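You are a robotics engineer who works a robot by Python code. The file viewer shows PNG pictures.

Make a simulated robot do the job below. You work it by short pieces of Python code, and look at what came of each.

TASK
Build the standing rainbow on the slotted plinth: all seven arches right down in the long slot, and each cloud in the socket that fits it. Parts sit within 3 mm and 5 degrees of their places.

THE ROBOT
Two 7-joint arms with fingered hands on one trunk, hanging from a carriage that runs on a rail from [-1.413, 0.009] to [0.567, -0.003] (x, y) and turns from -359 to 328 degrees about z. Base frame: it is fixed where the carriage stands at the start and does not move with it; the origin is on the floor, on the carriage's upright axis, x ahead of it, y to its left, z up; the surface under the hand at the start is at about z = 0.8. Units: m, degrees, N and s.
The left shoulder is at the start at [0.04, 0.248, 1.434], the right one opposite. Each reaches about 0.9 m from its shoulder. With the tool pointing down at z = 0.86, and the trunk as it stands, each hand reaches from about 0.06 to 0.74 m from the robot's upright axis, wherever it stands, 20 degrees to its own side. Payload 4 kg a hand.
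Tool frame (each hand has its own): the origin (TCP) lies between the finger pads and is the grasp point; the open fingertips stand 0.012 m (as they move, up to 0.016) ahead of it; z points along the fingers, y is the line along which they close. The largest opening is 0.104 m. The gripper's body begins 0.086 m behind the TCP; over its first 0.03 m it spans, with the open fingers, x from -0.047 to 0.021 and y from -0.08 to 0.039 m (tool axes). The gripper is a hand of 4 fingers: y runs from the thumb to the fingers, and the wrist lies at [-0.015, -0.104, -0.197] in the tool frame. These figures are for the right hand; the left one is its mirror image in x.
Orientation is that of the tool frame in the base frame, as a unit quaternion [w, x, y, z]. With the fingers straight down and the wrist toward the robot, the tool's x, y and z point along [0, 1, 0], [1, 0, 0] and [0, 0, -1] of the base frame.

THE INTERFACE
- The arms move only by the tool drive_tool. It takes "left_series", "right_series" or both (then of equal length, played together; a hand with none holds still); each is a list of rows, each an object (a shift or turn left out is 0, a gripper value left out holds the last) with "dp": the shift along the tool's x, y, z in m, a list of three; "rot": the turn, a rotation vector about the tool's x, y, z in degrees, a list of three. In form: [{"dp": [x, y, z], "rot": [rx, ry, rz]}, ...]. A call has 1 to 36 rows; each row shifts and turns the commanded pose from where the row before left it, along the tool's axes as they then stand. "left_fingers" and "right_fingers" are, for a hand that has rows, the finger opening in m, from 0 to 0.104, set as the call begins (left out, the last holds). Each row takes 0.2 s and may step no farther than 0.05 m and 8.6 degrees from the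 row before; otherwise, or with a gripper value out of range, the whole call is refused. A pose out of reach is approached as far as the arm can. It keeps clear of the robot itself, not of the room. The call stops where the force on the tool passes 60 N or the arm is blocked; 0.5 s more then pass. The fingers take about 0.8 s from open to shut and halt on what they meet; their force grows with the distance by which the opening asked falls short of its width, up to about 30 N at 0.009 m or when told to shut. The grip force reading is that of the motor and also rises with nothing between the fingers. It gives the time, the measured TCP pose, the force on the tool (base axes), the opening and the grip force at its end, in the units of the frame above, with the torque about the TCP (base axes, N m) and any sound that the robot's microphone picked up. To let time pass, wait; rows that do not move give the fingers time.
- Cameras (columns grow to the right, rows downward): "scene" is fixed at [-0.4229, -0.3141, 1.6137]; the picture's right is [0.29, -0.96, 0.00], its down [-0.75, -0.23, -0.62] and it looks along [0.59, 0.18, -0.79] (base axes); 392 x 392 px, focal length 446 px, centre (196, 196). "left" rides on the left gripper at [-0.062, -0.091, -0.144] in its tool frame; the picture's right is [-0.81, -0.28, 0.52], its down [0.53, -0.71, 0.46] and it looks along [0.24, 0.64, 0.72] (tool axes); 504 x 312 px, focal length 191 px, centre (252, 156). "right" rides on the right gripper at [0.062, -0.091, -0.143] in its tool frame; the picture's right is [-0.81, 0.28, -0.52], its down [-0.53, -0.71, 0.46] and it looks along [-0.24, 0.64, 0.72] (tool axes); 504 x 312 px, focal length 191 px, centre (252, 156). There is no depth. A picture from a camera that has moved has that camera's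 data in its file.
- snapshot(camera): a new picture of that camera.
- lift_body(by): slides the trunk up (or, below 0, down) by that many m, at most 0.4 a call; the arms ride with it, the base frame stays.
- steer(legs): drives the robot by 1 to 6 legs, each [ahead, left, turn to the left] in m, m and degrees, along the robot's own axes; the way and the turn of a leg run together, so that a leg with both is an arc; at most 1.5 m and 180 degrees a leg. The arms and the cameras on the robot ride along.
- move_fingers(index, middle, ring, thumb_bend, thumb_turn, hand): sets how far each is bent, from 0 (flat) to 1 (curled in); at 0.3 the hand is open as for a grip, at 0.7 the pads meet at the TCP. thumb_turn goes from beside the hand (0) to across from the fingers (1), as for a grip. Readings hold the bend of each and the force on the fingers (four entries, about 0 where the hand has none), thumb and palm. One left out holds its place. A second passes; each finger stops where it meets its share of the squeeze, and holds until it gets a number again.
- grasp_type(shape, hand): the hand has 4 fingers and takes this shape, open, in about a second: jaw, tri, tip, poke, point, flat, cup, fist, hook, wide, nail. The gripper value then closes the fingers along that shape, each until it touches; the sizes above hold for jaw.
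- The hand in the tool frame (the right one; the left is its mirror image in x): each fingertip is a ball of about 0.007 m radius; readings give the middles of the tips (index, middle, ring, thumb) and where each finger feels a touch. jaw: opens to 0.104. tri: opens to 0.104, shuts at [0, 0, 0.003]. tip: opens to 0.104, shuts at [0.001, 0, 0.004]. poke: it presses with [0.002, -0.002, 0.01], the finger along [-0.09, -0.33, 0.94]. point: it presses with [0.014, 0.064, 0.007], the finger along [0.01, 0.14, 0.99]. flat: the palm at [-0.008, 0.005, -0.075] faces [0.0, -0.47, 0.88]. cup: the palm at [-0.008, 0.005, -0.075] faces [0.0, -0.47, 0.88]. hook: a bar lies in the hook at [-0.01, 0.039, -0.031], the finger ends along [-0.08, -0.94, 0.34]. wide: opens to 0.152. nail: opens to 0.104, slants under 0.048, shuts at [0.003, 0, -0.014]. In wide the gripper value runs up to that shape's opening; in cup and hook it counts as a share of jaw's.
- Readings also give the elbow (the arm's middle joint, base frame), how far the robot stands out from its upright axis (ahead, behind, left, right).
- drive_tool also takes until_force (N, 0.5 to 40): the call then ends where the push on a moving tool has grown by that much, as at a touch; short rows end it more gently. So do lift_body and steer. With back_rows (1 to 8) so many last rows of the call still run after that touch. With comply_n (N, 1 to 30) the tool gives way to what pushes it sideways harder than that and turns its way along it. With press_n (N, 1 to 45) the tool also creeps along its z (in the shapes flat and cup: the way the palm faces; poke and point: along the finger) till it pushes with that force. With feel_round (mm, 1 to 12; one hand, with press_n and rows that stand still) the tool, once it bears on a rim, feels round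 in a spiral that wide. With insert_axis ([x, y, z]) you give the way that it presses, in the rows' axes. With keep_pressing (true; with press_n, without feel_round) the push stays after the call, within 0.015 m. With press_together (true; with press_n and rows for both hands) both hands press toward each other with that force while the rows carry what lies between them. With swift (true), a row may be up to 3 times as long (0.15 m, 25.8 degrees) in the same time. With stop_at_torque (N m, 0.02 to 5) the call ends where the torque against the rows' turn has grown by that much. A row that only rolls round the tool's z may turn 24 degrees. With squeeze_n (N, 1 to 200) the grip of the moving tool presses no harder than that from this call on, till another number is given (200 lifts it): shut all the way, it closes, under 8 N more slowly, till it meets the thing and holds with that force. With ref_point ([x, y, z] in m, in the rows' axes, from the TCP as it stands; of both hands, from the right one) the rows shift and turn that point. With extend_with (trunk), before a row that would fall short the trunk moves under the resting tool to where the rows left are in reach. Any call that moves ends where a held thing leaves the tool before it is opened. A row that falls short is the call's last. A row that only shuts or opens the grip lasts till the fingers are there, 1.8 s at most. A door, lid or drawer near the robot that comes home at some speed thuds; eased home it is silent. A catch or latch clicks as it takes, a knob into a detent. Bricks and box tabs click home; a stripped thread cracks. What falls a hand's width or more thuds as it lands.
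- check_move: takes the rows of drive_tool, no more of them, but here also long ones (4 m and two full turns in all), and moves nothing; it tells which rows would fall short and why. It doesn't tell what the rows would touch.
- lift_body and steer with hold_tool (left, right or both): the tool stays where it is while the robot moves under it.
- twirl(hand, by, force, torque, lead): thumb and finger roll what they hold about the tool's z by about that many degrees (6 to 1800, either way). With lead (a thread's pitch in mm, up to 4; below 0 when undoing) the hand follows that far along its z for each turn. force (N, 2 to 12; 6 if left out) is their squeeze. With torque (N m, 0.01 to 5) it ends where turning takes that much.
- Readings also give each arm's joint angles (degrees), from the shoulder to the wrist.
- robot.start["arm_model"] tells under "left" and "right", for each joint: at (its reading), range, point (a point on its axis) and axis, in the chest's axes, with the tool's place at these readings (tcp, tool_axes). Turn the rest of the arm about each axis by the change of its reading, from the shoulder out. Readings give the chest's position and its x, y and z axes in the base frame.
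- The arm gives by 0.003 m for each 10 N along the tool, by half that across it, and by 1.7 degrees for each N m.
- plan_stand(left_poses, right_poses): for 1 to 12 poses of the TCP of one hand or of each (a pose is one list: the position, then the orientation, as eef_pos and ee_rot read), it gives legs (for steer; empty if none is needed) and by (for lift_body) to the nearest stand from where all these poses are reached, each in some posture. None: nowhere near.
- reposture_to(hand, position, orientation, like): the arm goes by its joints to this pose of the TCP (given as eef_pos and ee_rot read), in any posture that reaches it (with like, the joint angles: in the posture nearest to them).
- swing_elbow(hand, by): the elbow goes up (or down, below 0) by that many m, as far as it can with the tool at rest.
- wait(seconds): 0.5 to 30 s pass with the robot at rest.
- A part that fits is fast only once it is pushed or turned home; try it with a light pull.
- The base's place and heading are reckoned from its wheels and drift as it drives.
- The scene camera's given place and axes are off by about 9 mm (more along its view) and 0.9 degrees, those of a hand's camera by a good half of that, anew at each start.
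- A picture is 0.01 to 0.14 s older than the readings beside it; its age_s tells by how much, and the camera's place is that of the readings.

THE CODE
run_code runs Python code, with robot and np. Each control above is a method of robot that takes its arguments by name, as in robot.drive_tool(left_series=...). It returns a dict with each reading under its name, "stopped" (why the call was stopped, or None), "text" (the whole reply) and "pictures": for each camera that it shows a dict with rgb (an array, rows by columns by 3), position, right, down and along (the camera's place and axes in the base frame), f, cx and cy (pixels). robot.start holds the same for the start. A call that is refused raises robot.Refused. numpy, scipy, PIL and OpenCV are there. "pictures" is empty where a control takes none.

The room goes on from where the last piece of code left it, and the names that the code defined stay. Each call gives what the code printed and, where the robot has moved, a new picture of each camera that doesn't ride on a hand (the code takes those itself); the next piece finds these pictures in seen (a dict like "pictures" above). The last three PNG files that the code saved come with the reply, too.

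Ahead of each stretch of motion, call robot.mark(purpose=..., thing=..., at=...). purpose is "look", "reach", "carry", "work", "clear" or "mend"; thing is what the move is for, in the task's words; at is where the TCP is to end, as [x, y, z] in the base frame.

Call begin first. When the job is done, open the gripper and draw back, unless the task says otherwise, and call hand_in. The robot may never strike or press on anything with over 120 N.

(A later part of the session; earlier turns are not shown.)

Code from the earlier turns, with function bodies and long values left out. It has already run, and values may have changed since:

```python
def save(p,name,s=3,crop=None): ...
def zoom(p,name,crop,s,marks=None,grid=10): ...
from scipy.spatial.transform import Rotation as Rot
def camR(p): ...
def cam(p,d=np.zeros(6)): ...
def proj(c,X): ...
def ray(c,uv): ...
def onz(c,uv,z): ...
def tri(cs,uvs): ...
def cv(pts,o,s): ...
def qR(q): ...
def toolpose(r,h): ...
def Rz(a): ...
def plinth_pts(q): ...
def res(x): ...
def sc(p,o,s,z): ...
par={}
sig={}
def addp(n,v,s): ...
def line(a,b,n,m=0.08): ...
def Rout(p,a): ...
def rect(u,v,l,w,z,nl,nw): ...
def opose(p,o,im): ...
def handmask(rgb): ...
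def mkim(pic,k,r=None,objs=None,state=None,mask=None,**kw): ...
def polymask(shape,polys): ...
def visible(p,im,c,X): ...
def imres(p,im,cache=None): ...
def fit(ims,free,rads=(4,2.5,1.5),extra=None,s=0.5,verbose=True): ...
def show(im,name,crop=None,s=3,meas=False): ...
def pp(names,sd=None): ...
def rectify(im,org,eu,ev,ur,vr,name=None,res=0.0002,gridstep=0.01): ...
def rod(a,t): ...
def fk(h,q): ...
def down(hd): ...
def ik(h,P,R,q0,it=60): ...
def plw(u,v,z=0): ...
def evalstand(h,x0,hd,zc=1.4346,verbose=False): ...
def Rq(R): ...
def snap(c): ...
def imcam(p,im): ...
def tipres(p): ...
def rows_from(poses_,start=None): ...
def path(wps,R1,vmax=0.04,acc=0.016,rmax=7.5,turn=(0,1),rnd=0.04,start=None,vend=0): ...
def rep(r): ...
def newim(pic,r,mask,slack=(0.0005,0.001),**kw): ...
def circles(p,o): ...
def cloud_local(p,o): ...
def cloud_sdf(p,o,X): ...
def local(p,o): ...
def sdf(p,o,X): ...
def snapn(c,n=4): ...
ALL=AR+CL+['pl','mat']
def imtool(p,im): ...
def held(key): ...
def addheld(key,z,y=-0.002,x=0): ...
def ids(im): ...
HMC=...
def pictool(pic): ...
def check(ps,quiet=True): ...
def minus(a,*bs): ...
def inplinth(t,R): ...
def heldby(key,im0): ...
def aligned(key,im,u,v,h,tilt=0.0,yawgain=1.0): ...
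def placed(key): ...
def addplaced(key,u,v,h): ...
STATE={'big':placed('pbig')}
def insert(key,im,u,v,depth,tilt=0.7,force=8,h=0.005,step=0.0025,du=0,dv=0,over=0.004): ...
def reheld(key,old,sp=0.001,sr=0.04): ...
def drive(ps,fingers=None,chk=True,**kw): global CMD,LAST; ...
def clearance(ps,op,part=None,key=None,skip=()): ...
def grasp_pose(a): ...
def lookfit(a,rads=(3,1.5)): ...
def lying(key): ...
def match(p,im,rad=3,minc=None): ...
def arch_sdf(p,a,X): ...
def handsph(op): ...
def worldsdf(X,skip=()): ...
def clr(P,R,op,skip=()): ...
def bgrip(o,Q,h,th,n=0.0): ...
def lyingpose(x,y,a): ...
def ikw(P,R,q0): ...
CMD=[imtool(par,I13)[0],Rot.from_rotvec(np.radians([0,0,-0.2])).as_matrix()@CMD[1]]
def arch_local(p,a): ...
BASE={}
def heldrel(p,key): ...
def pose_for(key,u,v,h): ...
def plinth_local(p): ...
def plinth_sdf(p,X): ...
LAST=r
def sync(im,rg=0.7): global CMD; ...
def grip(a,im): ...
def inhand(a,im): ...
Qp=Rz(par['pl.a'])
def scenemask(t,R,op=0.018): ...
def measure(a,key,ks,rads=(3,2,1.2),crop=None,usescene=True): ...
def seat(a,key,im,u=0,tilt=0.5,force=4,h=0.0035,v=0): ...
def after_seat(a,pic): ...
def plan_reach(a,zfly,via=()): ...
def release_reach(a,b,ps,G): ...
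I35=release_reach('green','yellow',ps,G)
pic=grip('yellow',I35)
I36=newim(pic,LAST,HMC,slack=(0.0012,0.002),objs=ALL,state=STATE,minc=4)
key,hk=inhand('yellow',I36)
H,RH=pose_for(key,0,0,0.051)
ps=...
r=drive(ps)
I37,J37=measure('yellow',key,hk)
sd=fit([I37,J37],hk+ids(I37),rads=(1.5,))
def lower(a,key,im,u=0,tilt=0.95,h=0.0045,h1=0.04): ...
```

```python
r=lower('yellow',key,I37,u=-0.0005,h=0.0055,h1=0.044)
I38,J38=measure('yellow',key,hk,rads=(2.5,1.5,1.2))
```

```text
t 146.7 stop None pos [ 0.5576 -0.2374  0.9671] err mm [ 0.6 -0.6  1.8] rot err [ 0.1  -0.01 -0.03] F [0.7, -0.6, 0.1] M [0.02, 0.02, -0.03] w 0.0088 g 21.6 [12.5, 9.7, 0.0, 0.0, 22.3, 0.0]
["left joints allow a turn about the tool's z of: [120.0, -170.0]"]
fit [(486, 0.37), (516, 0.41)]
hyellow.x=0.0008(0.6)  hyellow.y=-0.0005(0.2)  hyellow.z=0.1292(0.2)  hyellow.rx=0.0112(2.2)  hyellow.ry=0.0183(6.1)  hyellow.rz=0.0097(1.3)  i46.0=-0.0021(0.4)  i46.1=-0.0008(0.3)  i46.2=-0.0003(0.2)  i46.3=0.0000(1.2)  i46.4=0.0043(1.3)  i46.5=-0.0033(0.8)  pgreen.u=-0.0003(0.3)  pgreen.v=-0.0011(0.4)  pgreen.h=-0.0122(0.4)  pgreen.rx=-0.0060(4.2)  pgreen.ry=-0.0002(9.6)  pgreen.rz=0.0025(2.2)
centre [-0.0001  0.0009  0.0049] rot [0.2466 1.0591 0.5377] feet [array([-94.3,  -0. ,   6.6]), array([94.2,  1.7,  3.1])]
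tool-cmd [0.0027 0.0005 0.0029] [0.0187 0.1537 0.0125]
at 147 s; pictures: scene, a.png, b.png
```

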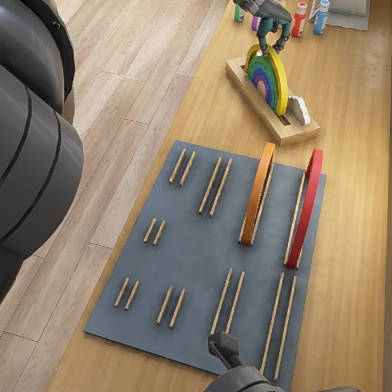

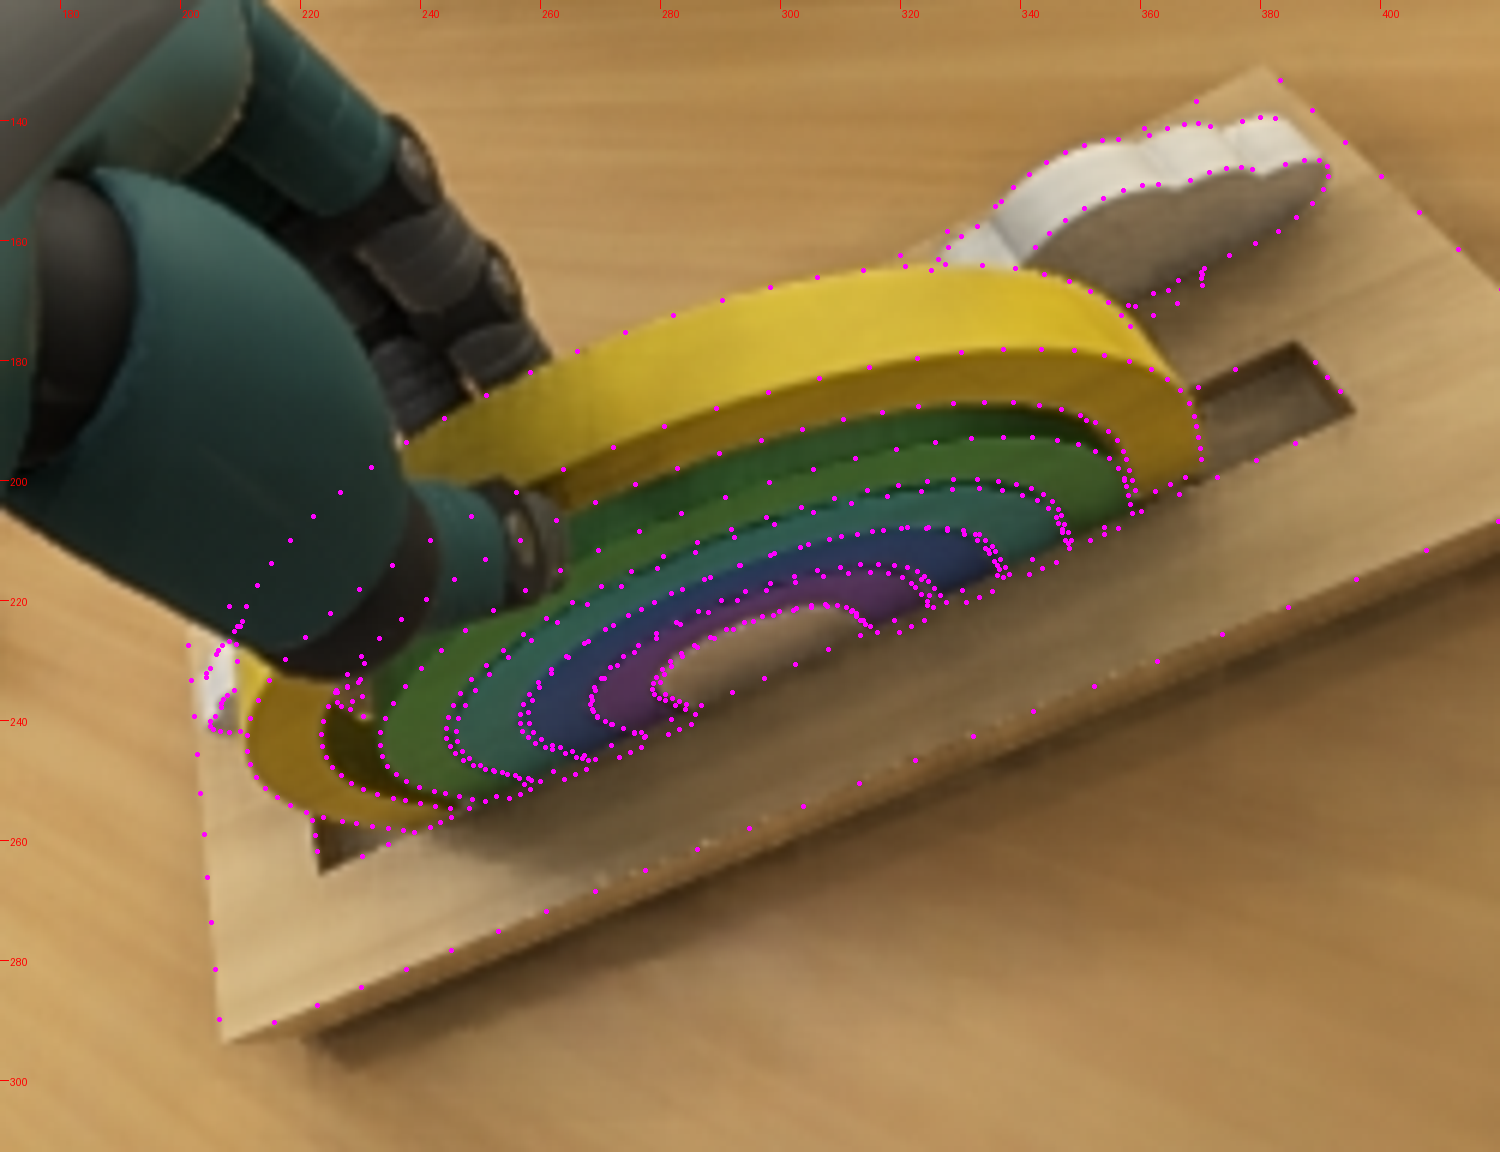

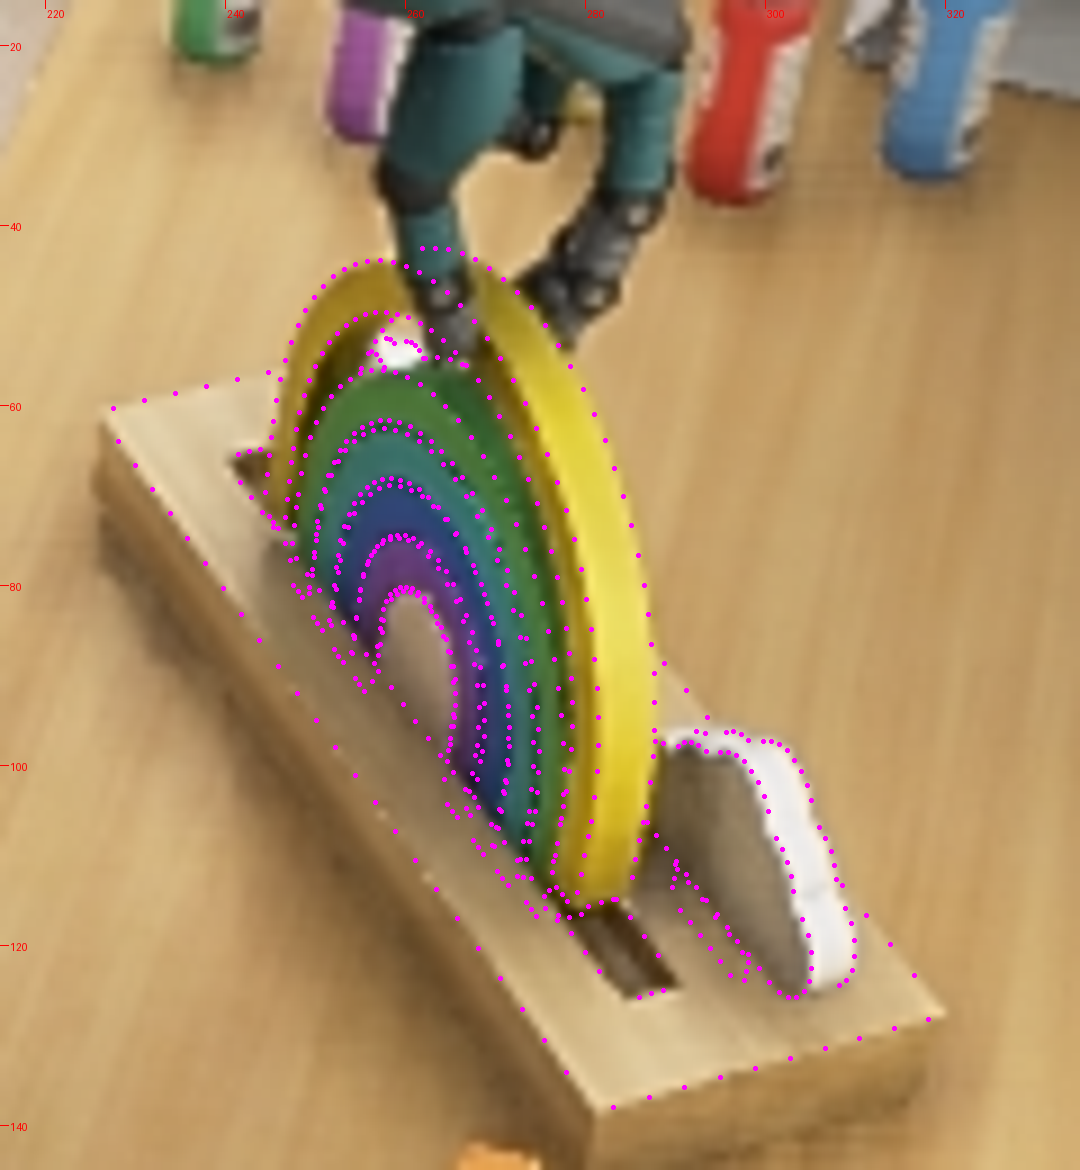

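```python
r,d=seat('yellow',key,I38,u=-0.0004,h=0.004,tilt=0.6)
pic=snapn('left');zoom(pic,'a.png',(170,120,420,312),6);zoom(snapn('scene'),'b.png',(215,15,335,145),9)
```

```text
t 149.0 stop stopped in row 9 (left hand): the force on the tool changed by as much as was asked; the commanded pose now lies on the row's line, as far along as the tool got pos [ 0.5547 -0.2398  0.9578] err mm [-0.5 -0.2  0.2] rot err [ 0.16 -0.04  0.  ] F [-0.7, -0.6, 0.5] M [0.05, -0.02, -0.04] w 0.009 g 22.3 [13.0, 10.2, 0.0, 0.0, 23.4, 0.1]
["left joints allow a turn about the tool's z of: [120.0, -160.0]", "stopped in row 9 (left hand): the force on the tool changed by as much as was asked; the commanded pose now lies on the row's line, as far along as the tool got"]
depth 0.0056 [[-0.0069, 0.0088, 0.0049], [0.0093, 0.0078, 0.0032], None, [0.0004, -0.0102, 0.003]]
at 149 s; pictures: scene, a.png, b.png
```

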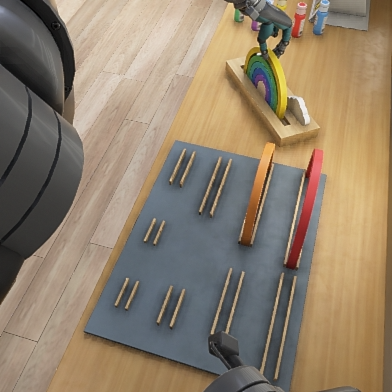

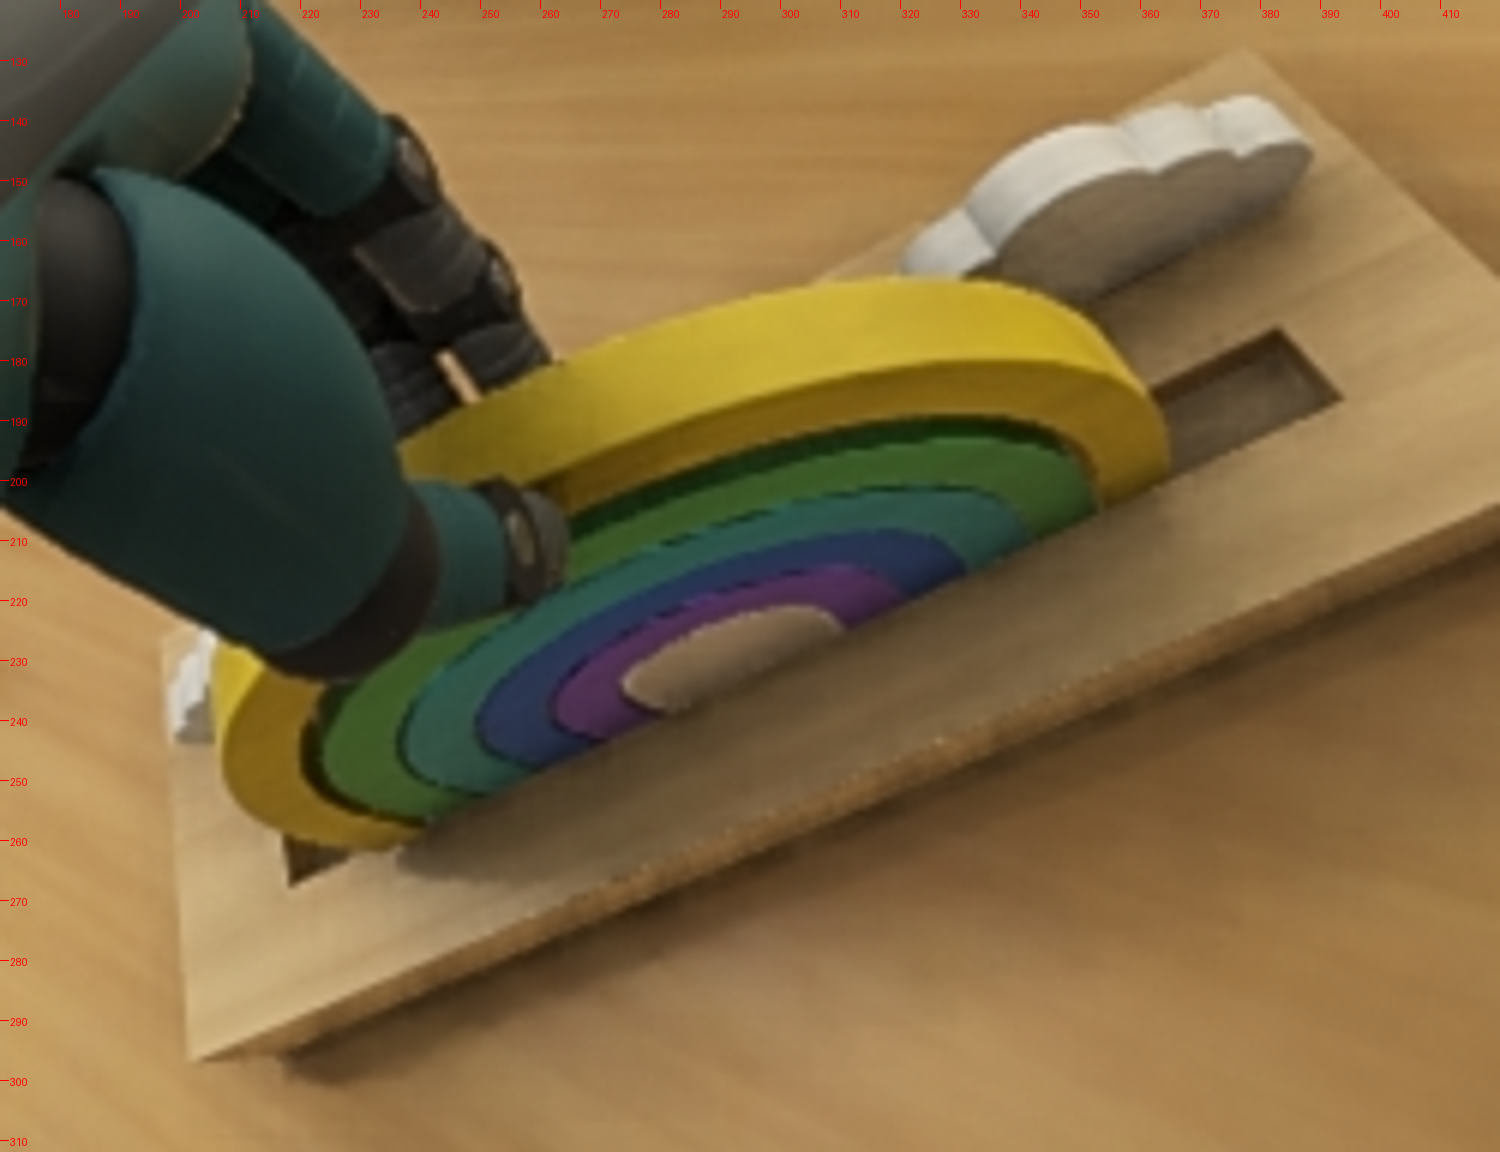

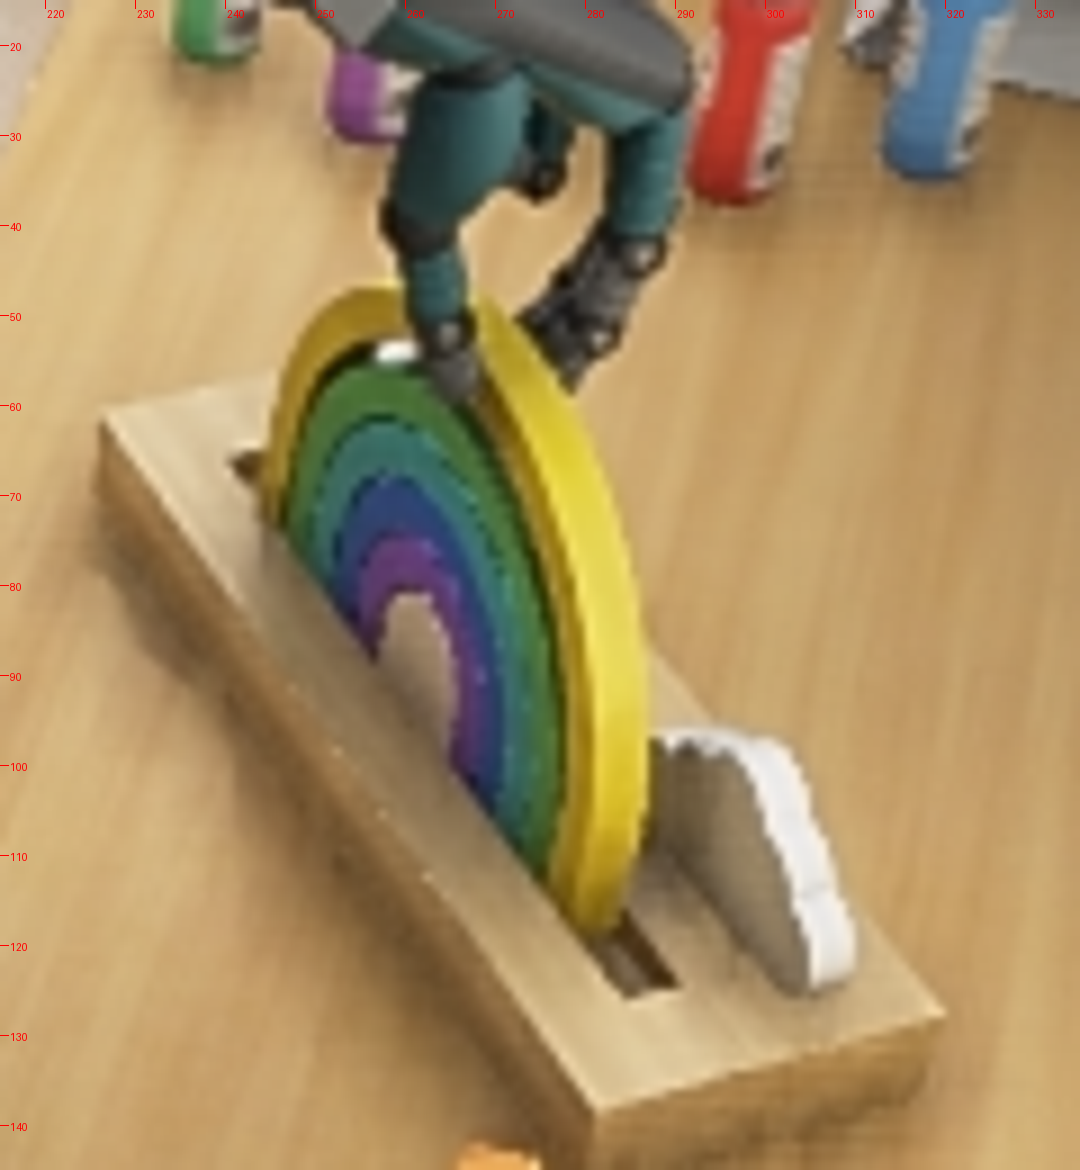

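```python
key2='hyellow2';hk2=reheld(key2,key,sp=0.0015,sr=0.05);BASE[key2]=BASE[key];par[key2+'.ry']+=0.06;sig[key2+'.ry']=(par[key2+'.ry'],0.05)
I39,J39=measure('yellow',key2,hk2,rads=(4,3,2,1.2))
```

```text
fit [(462, 0.47), (476, 0.39)]
hyellow2.x=0.0002(1.1)  hyellow2.y=-0.0006(0.2)  hyellow2.z=0.1287(0.3)  hyellow2.rx=0.0227(2.7)  hyellow2.ry=0.0808(10.7)  hyellow2.rz=-0.0057(1.4)  i47.0=0.0001(0.4)  i47.1=-0.0016(0.3)  i47.2=0.0003(0.2)  i47.3=-0.0023(1.3)  i47.4=0.0005(1.3)  i47.5=-0.0018(0.8)  pgreen.u=0.0019(0.4)  pgreen.v=-0.0005(0.4)  pgreen.h=-0.0112(0.5)  pgreen.rx=-0.0081(4.5)  pgreen.ry=0.0037(9.6)  pgreen.rz=0.0047(2.4)
centre [ 0.0033  0.0013 -0.0048] rot [ 0.8333 -3.2707  1.0134] feet [array([-90.8,  -0.3, -10.2]), array([97.3,  3. ,  0.6])]
tool-cmd [ 0.0004 -0.001   0.0001] [0.1216 0.0741 0.1431]
at 149 s; pictures: a.png, b.png
```

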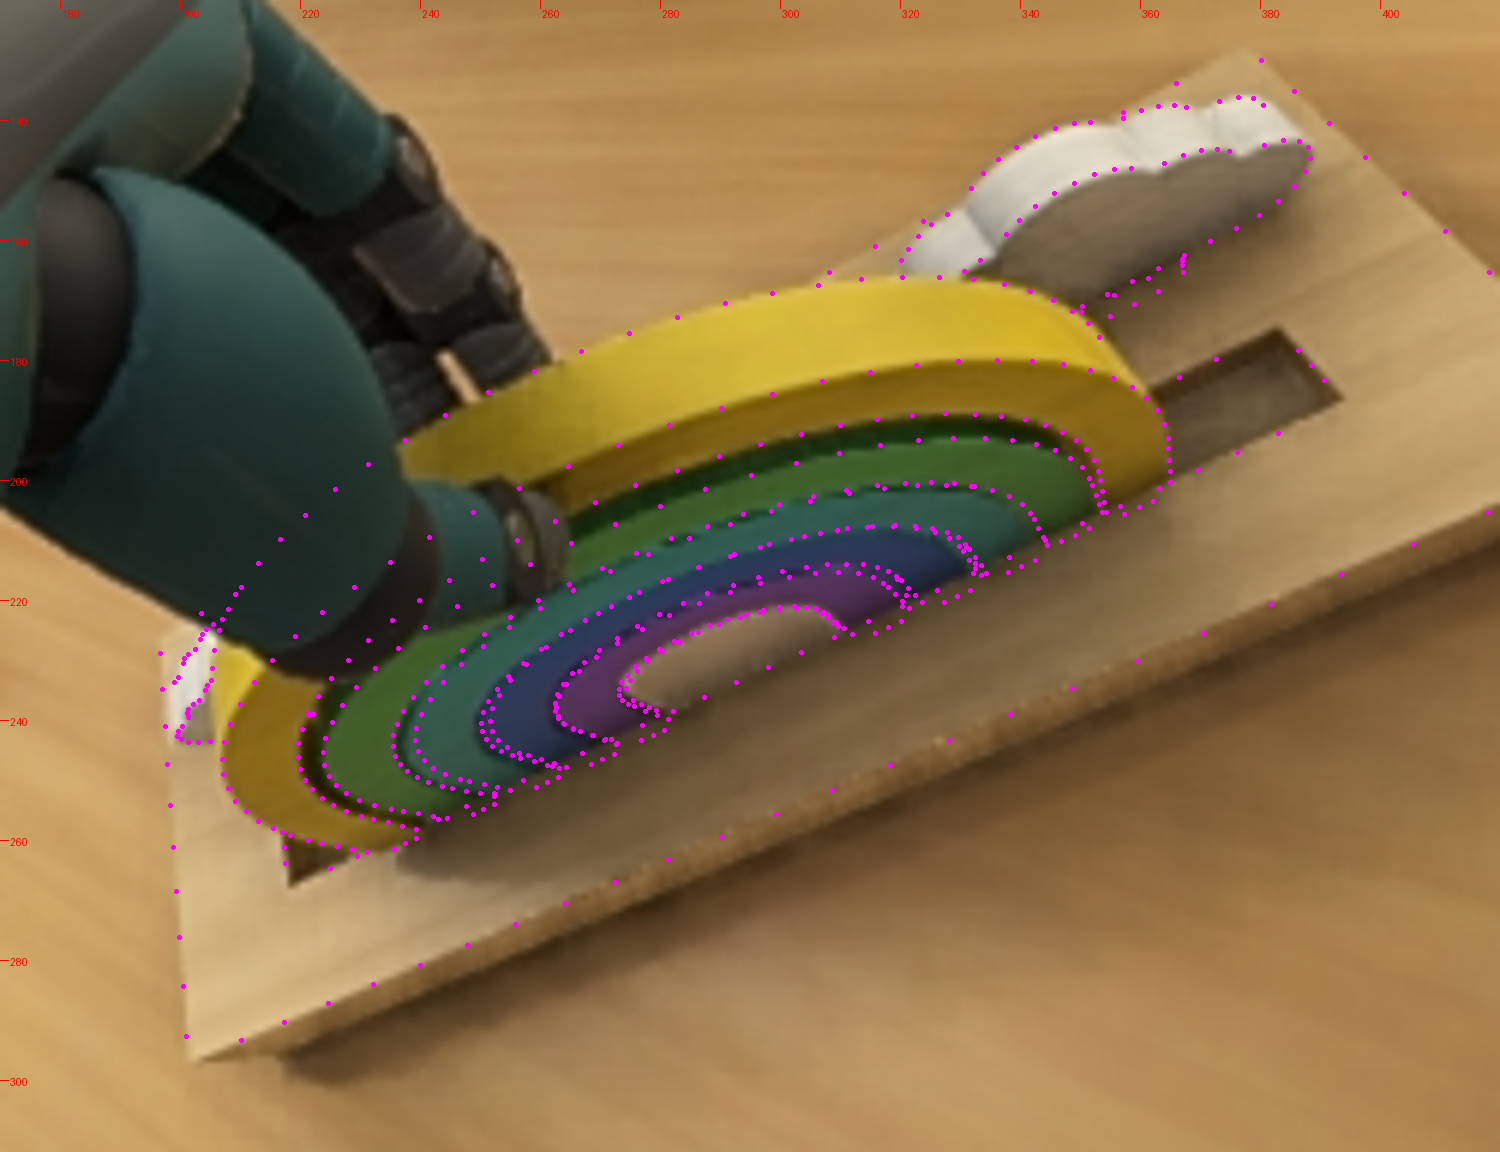

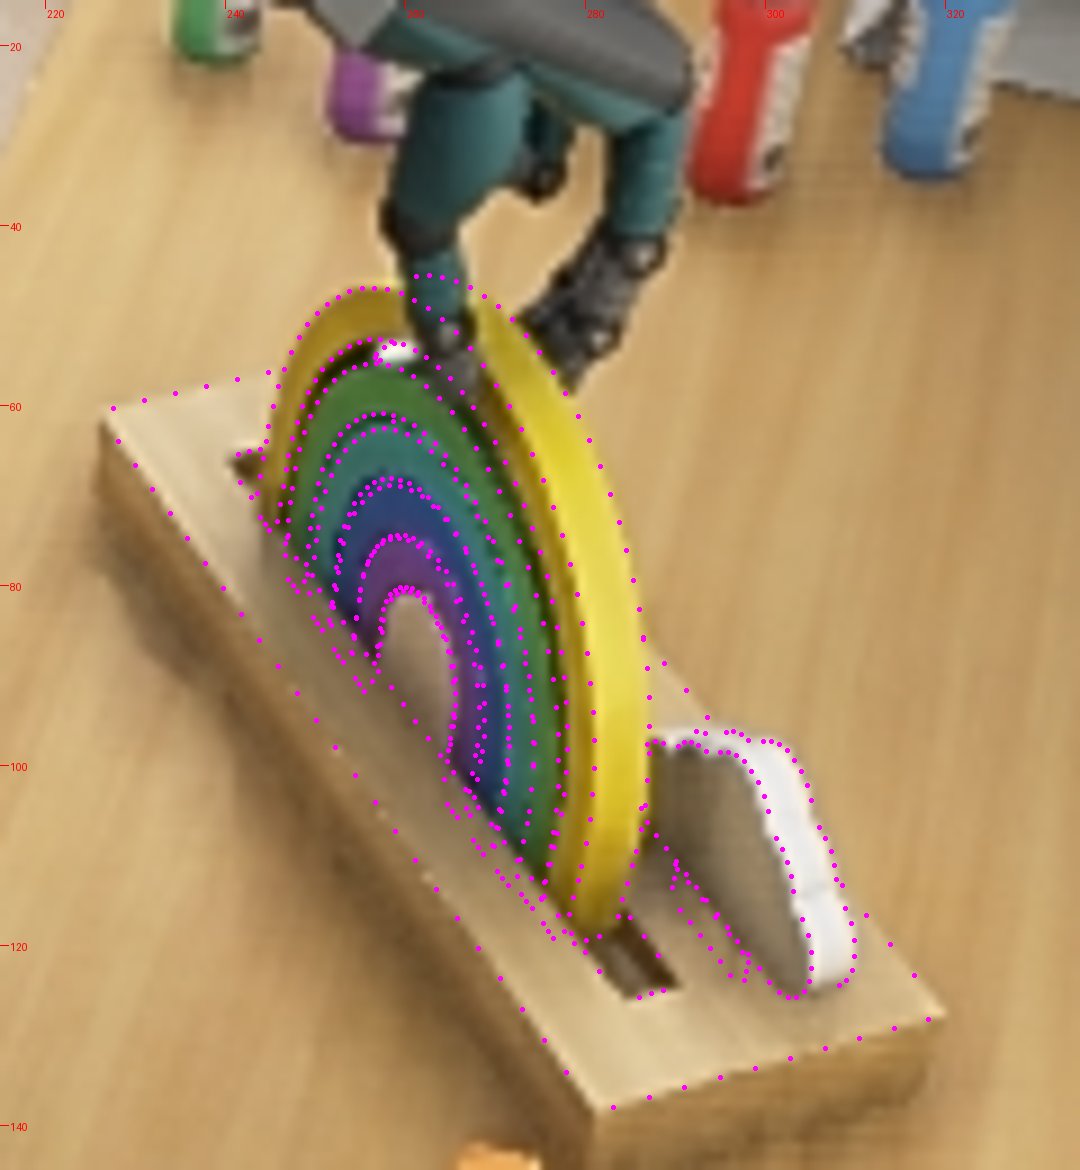

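```python
def goal(key,im,c,rot):
    """commanded pose that gives the held part this foot centre (u,y,h) and turn (deg), in the plinth's frame"""
    t,R=held(key)(par,im);D=Qp@Rot.from_rotvec(np.radians(rot)).as_matrix()@R.T;Pc,Rc=im['cmd']
    return plw(c[0],-c[1],c[2])+D@(Pc-t),D@Rc
g1=goal(key2,I39,(0.0018,-0.0002,-0.003),(0.3,-3.0,-0.1))
robot.mark(purpose='mend',thing='yellow arch',at=(g1[0]-[0,0,0.0105]).tolist())
mid=(CMD[0]+[0,0,0.0018]+(g1[0]-CMD[0])*[.3,.3,0],CMD[1])
r=drive([mid,g1])
sig[key2+'.ry']=(par[key2+'.ry'],0.01)
I40,J40=measure('yellow',key2,hk2,rads=(2.5,1.5,1.2))
```

```text
t 149.8 stop None pos [ 0.5552 -0.2409  0.9596] err mm [ 0.5 -0.6  0.1] rot err [ 0.4  -0.07  0.19] F [0.0, 0.2, -0.6] M [0.03, 0.0, 0.01] w 0.0089 g 21.9 [13.1, 9.9, 0.0, 0.1, 23.0, 0.0]
["left joints allow a turn about the tool's z of: [120.0, -170.0]"]
fit [(484, 0.45), (490, 0.41)]
hyellow2.x=-0.0009(0.7)  hyellow2.y=-0.0007(0.2)  hyellow2.z=0.1287(0.3)  hyellow2.rx=0.0162(2.6)  hyellow2.ry=0.0753(6.8)  hyellow2.rz=-0.0096(1.3)  i48.0=-0.0005(0.4)  i48.1=-0.0018(0.3)  i48.2=-0.0001(0.2)  i48.3=-0.0023(1.3)  i48.4=-0.0035(1.3)  i48.5=-0.0017(0.8)  pgreen.u=0.0015(0.3)  pgreen.v=0.0006(0.3)  pgreen.h=-0.0114(0.4)  pgreen.rx=0.0030(4.2)  pgreen.ry=0.0072(9.2)  pgreen.rz=0.0077(2.2)
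centre [ 0.0024  0.0002 -0.0031] rot [-0.0134 -2.9821  0.3227] feet [array([-91.8,  -0.4,  -8. ]), array([96.5,  0.7,  1.8])]
tool-cmd [0.0013 0.0009 0.0001] [ 0.3435 -0.1313  0.3396]
at 150 s; pictures: scene, a.png, b.png
```

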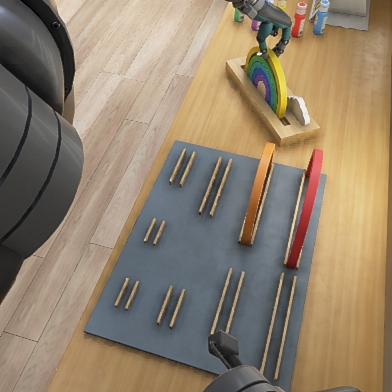

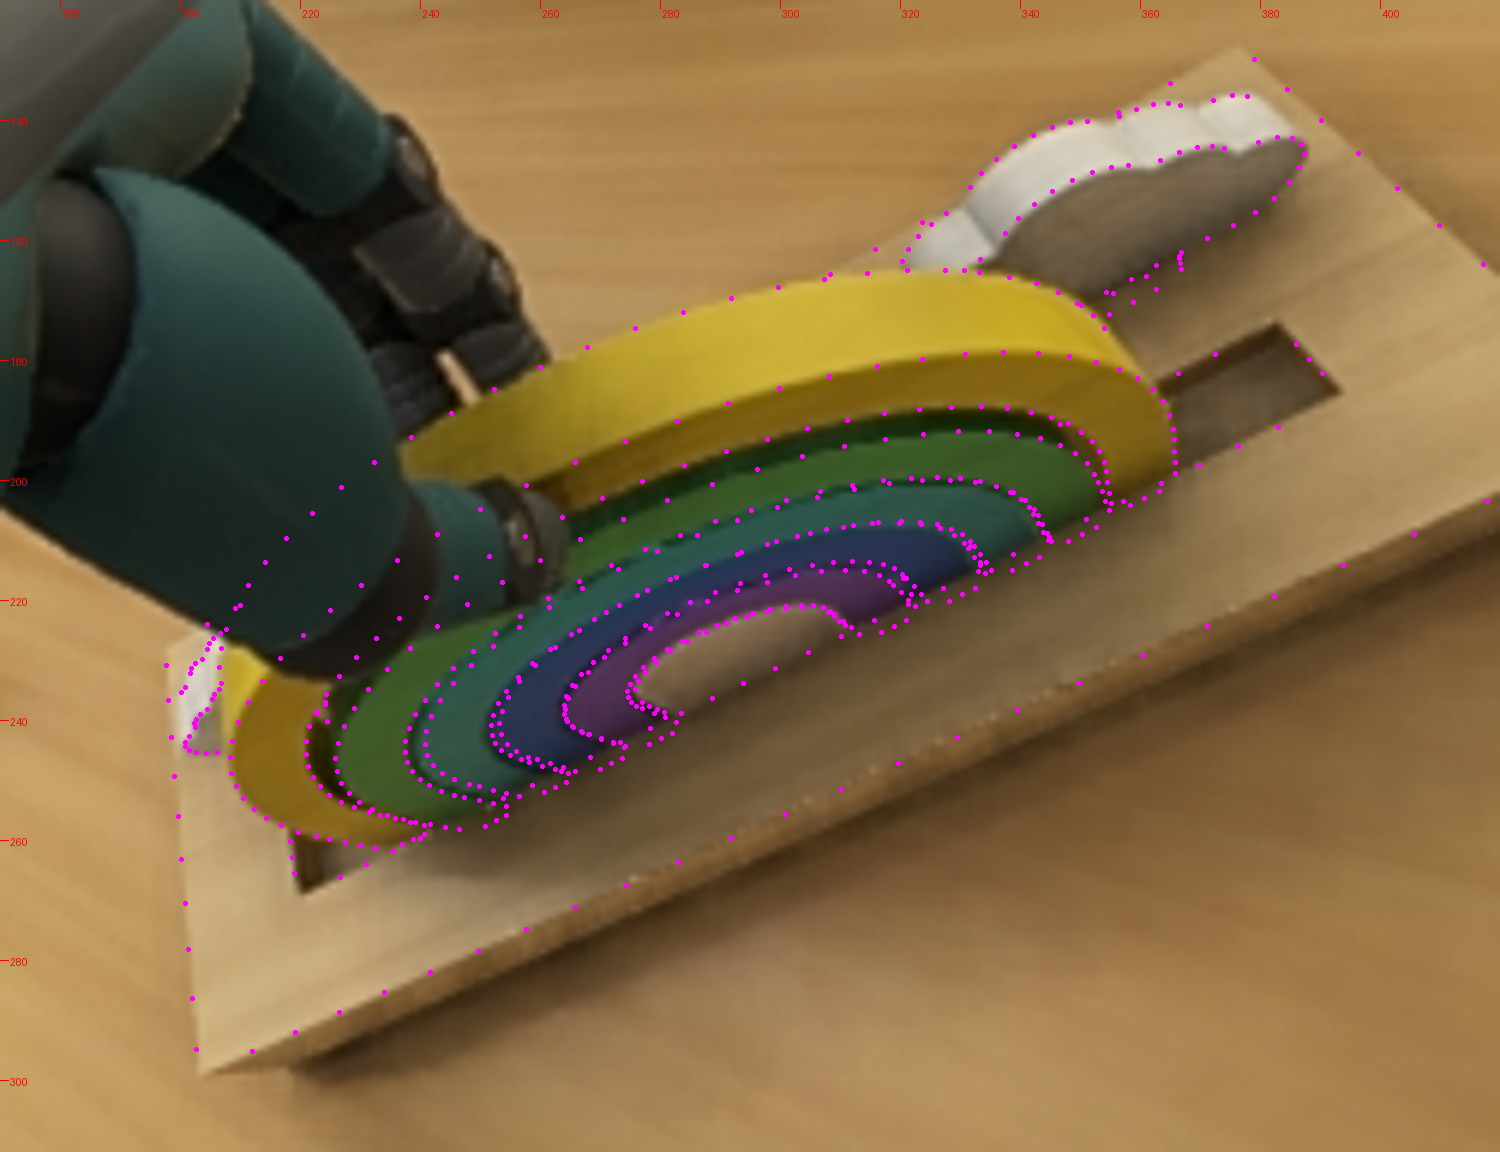

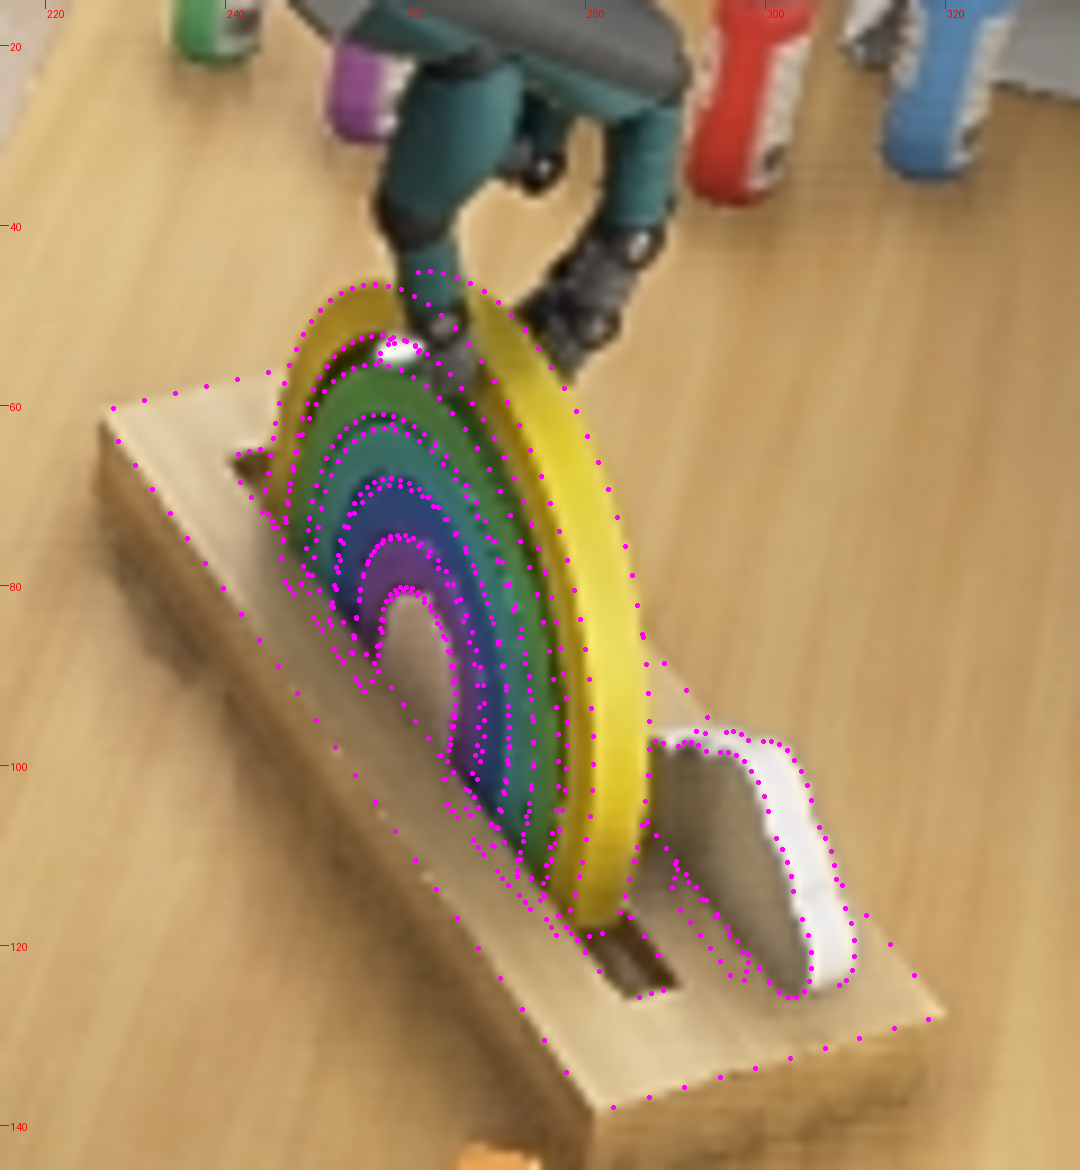

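```python
gs=[goal(key2,I40,(0.002,-0.0003,-0.0033),(0,-2.9,0.0)),goal(key2,I40,(0.0015,-0.0003,-0.005),(0,-2.3,0)),goal(key2,I40,(0.0008,-0.0003,-0.0066),(0,-1.6,0)),
    goal(key2,I40,(0,-0.0002,-0.008),(0,-0.8,0)),goal(key2,I40,(-0.0007,-0.0002,-0.0095),(0,-0.2,0))]
gs+=[goal(key2,I40,(-0.001,-0.0001,-0.0095-0.0018*k),(0,0,0)) for k in range(1,6)]
z0=imtool(par,I40)[0][2]+0.0031
r=drive(gs,until_force=5);print('depth',z0-CMD[0][2])
pic=snapn('left');scn=snapn('scene');zoom(pic,'a.png',(170,120,420,312),6);zoom(scn,'b.png',(215,15,335,145),9)
```

```text
t 152.3 stop stopped in row 10 (left hand): the force on the tool changed by as much as was asked; the commanded pose now lies on the row's line, as far along as the tool got pos [ 0.5584 -0.2387  0.9481] err mm [-0.5 -0.5 -0.6] rot err [0.23 0.14 0.01] F [-2.0, 0.5, 1.3] M [0.05, -0.04, 0.0] w 0.009 g 22.1 [12.8, 9.3, 0.0, 0.0, 22.9, 0.0]
["left joints allow a turn about the tool's z of: [10.0, -160.0]", "stopped in row 10 (left hand): the force on the tool changed by as much as was asked; the commanded pose now lies on the row's line, as far along as the tool got"]
depth 0.013965435140449123
at 152 s; pictures: scene, a.png, b.png
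```

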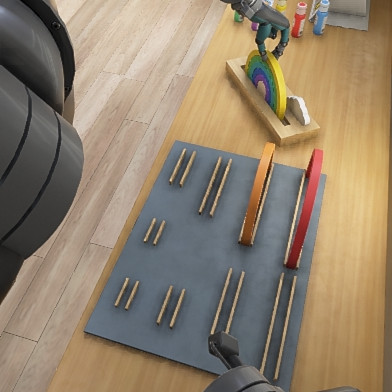

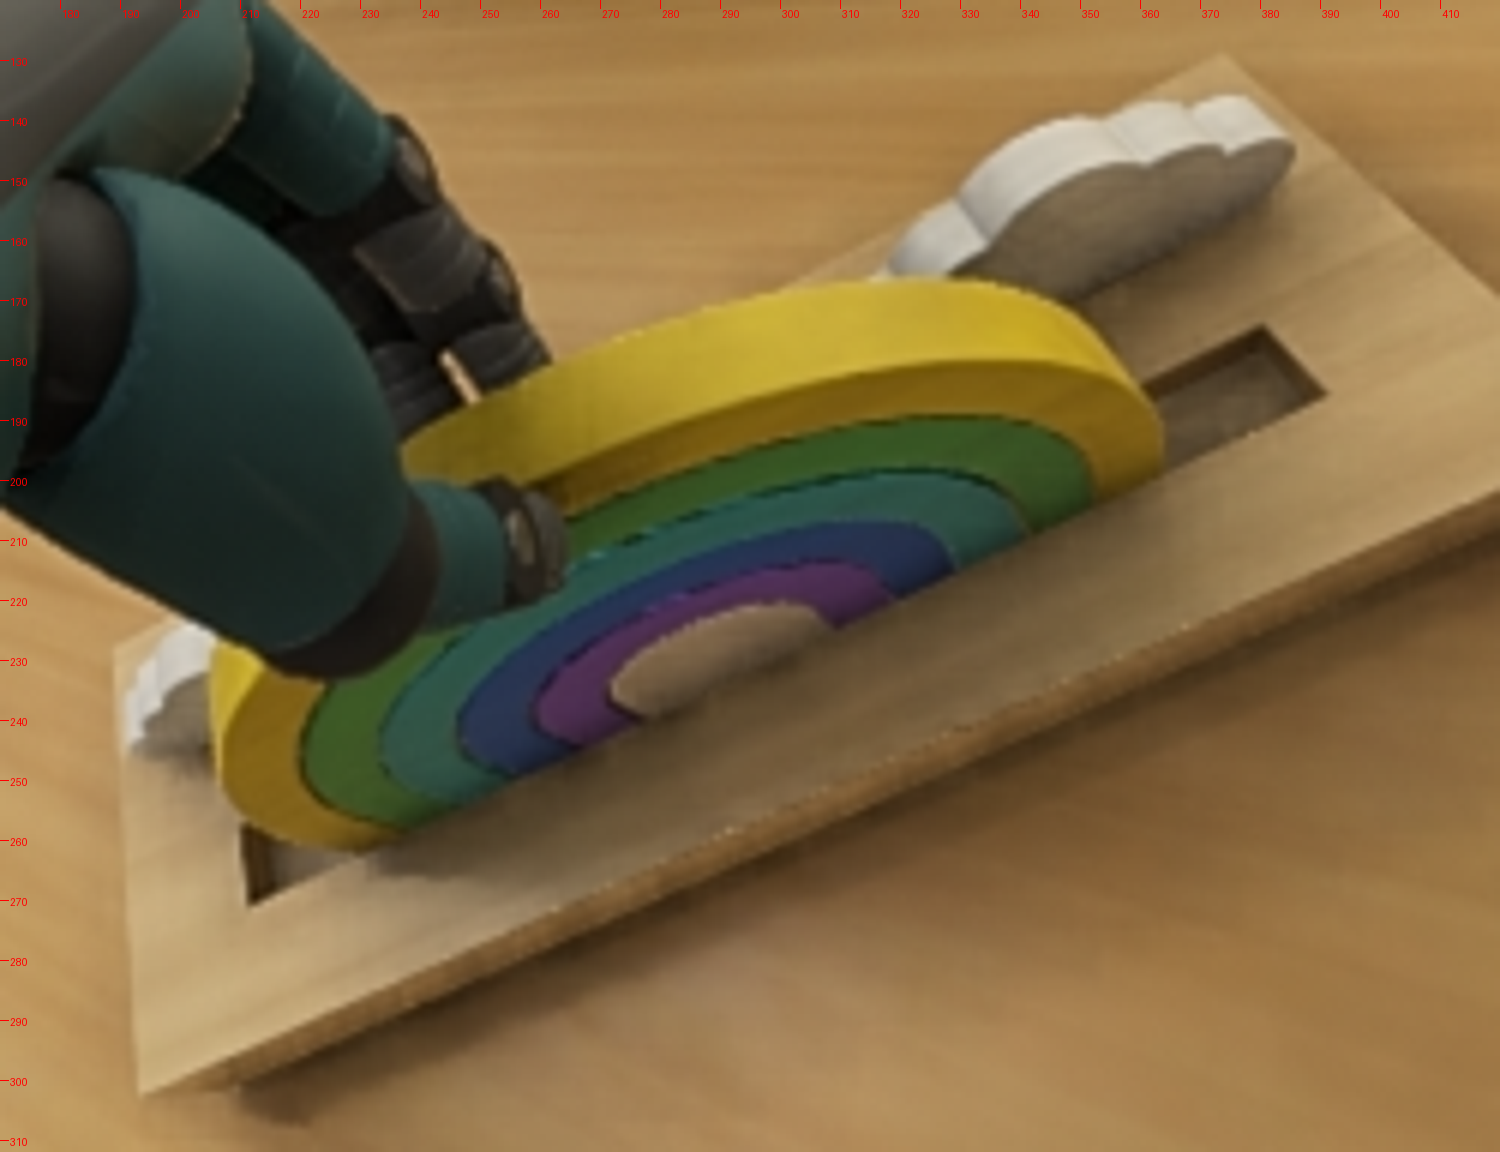

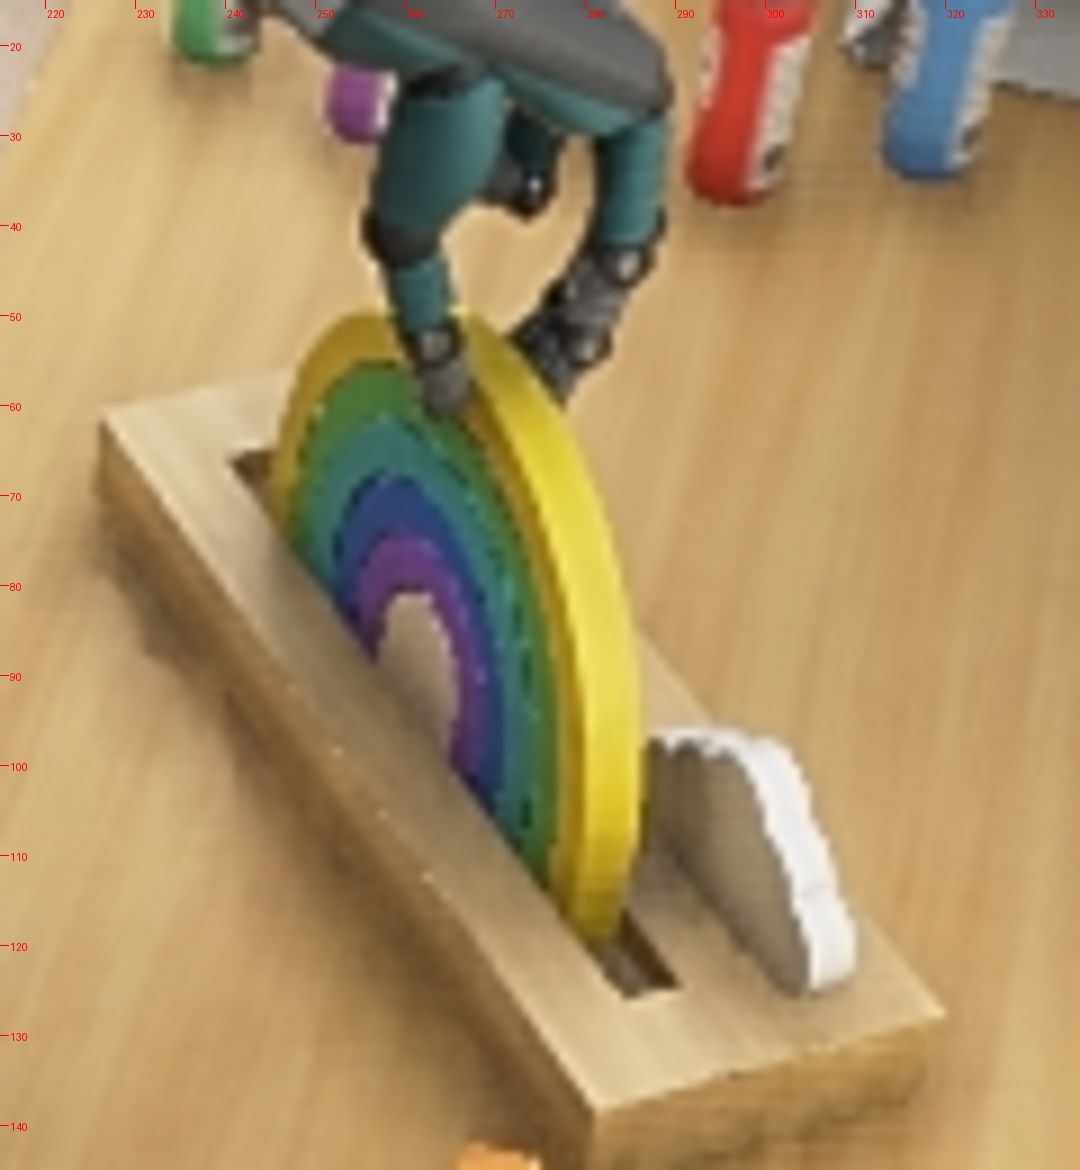

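```python
import inspect
for o in STATE: pp([f'p{o}.{n}' for n in 'u v h rx ry rz'.split()])
print(key, CMD[0])
```

```text
pbig.u=-0.1079  pbig.v=-0.0401  pbig.h=-0.0137  pbig.rx=0.0134  pbig.ry=-0.0021  pbig.rz=0.0038
psmall.u=0.1181  psmall.v=-0.0401  psmall.h=-0.0134  psmall.rx=-0.0024  psmall.ry=0.0000  psmall.rz=0.0002
ppurple.u=0.0007  ppurple.v=-0.0002  ppurple.h=-0.0138  ppurple.rx=-0.0000  ppurple.ry=0.0029  ppurple.rz=0.0025
pblue.u=-0.0007  pblue.v=-0.0000  pblue.h=-0.0136  pblue.rx=0.0085  pblue.ry=-0.0012  pblue.rz=0.0041
pteal.u=-0.0006  pteal.v=-0.0001  pteal.h=-0.0129  pteal.rx=-0.0034  pteal.ry=-0.0002  pteal.rz=0.0000
pgreen.u=0.0015  pgreen.v=0.0006  pgreen.h=-0.0114  pgreen.rx=0.0030  pgreen.ry=0.0072  pgreen.rz=0.0077
hyellow [ 0.5589 -0.2382  0.9487]
at 152 s; pictures: none, as the robot has not moved
```

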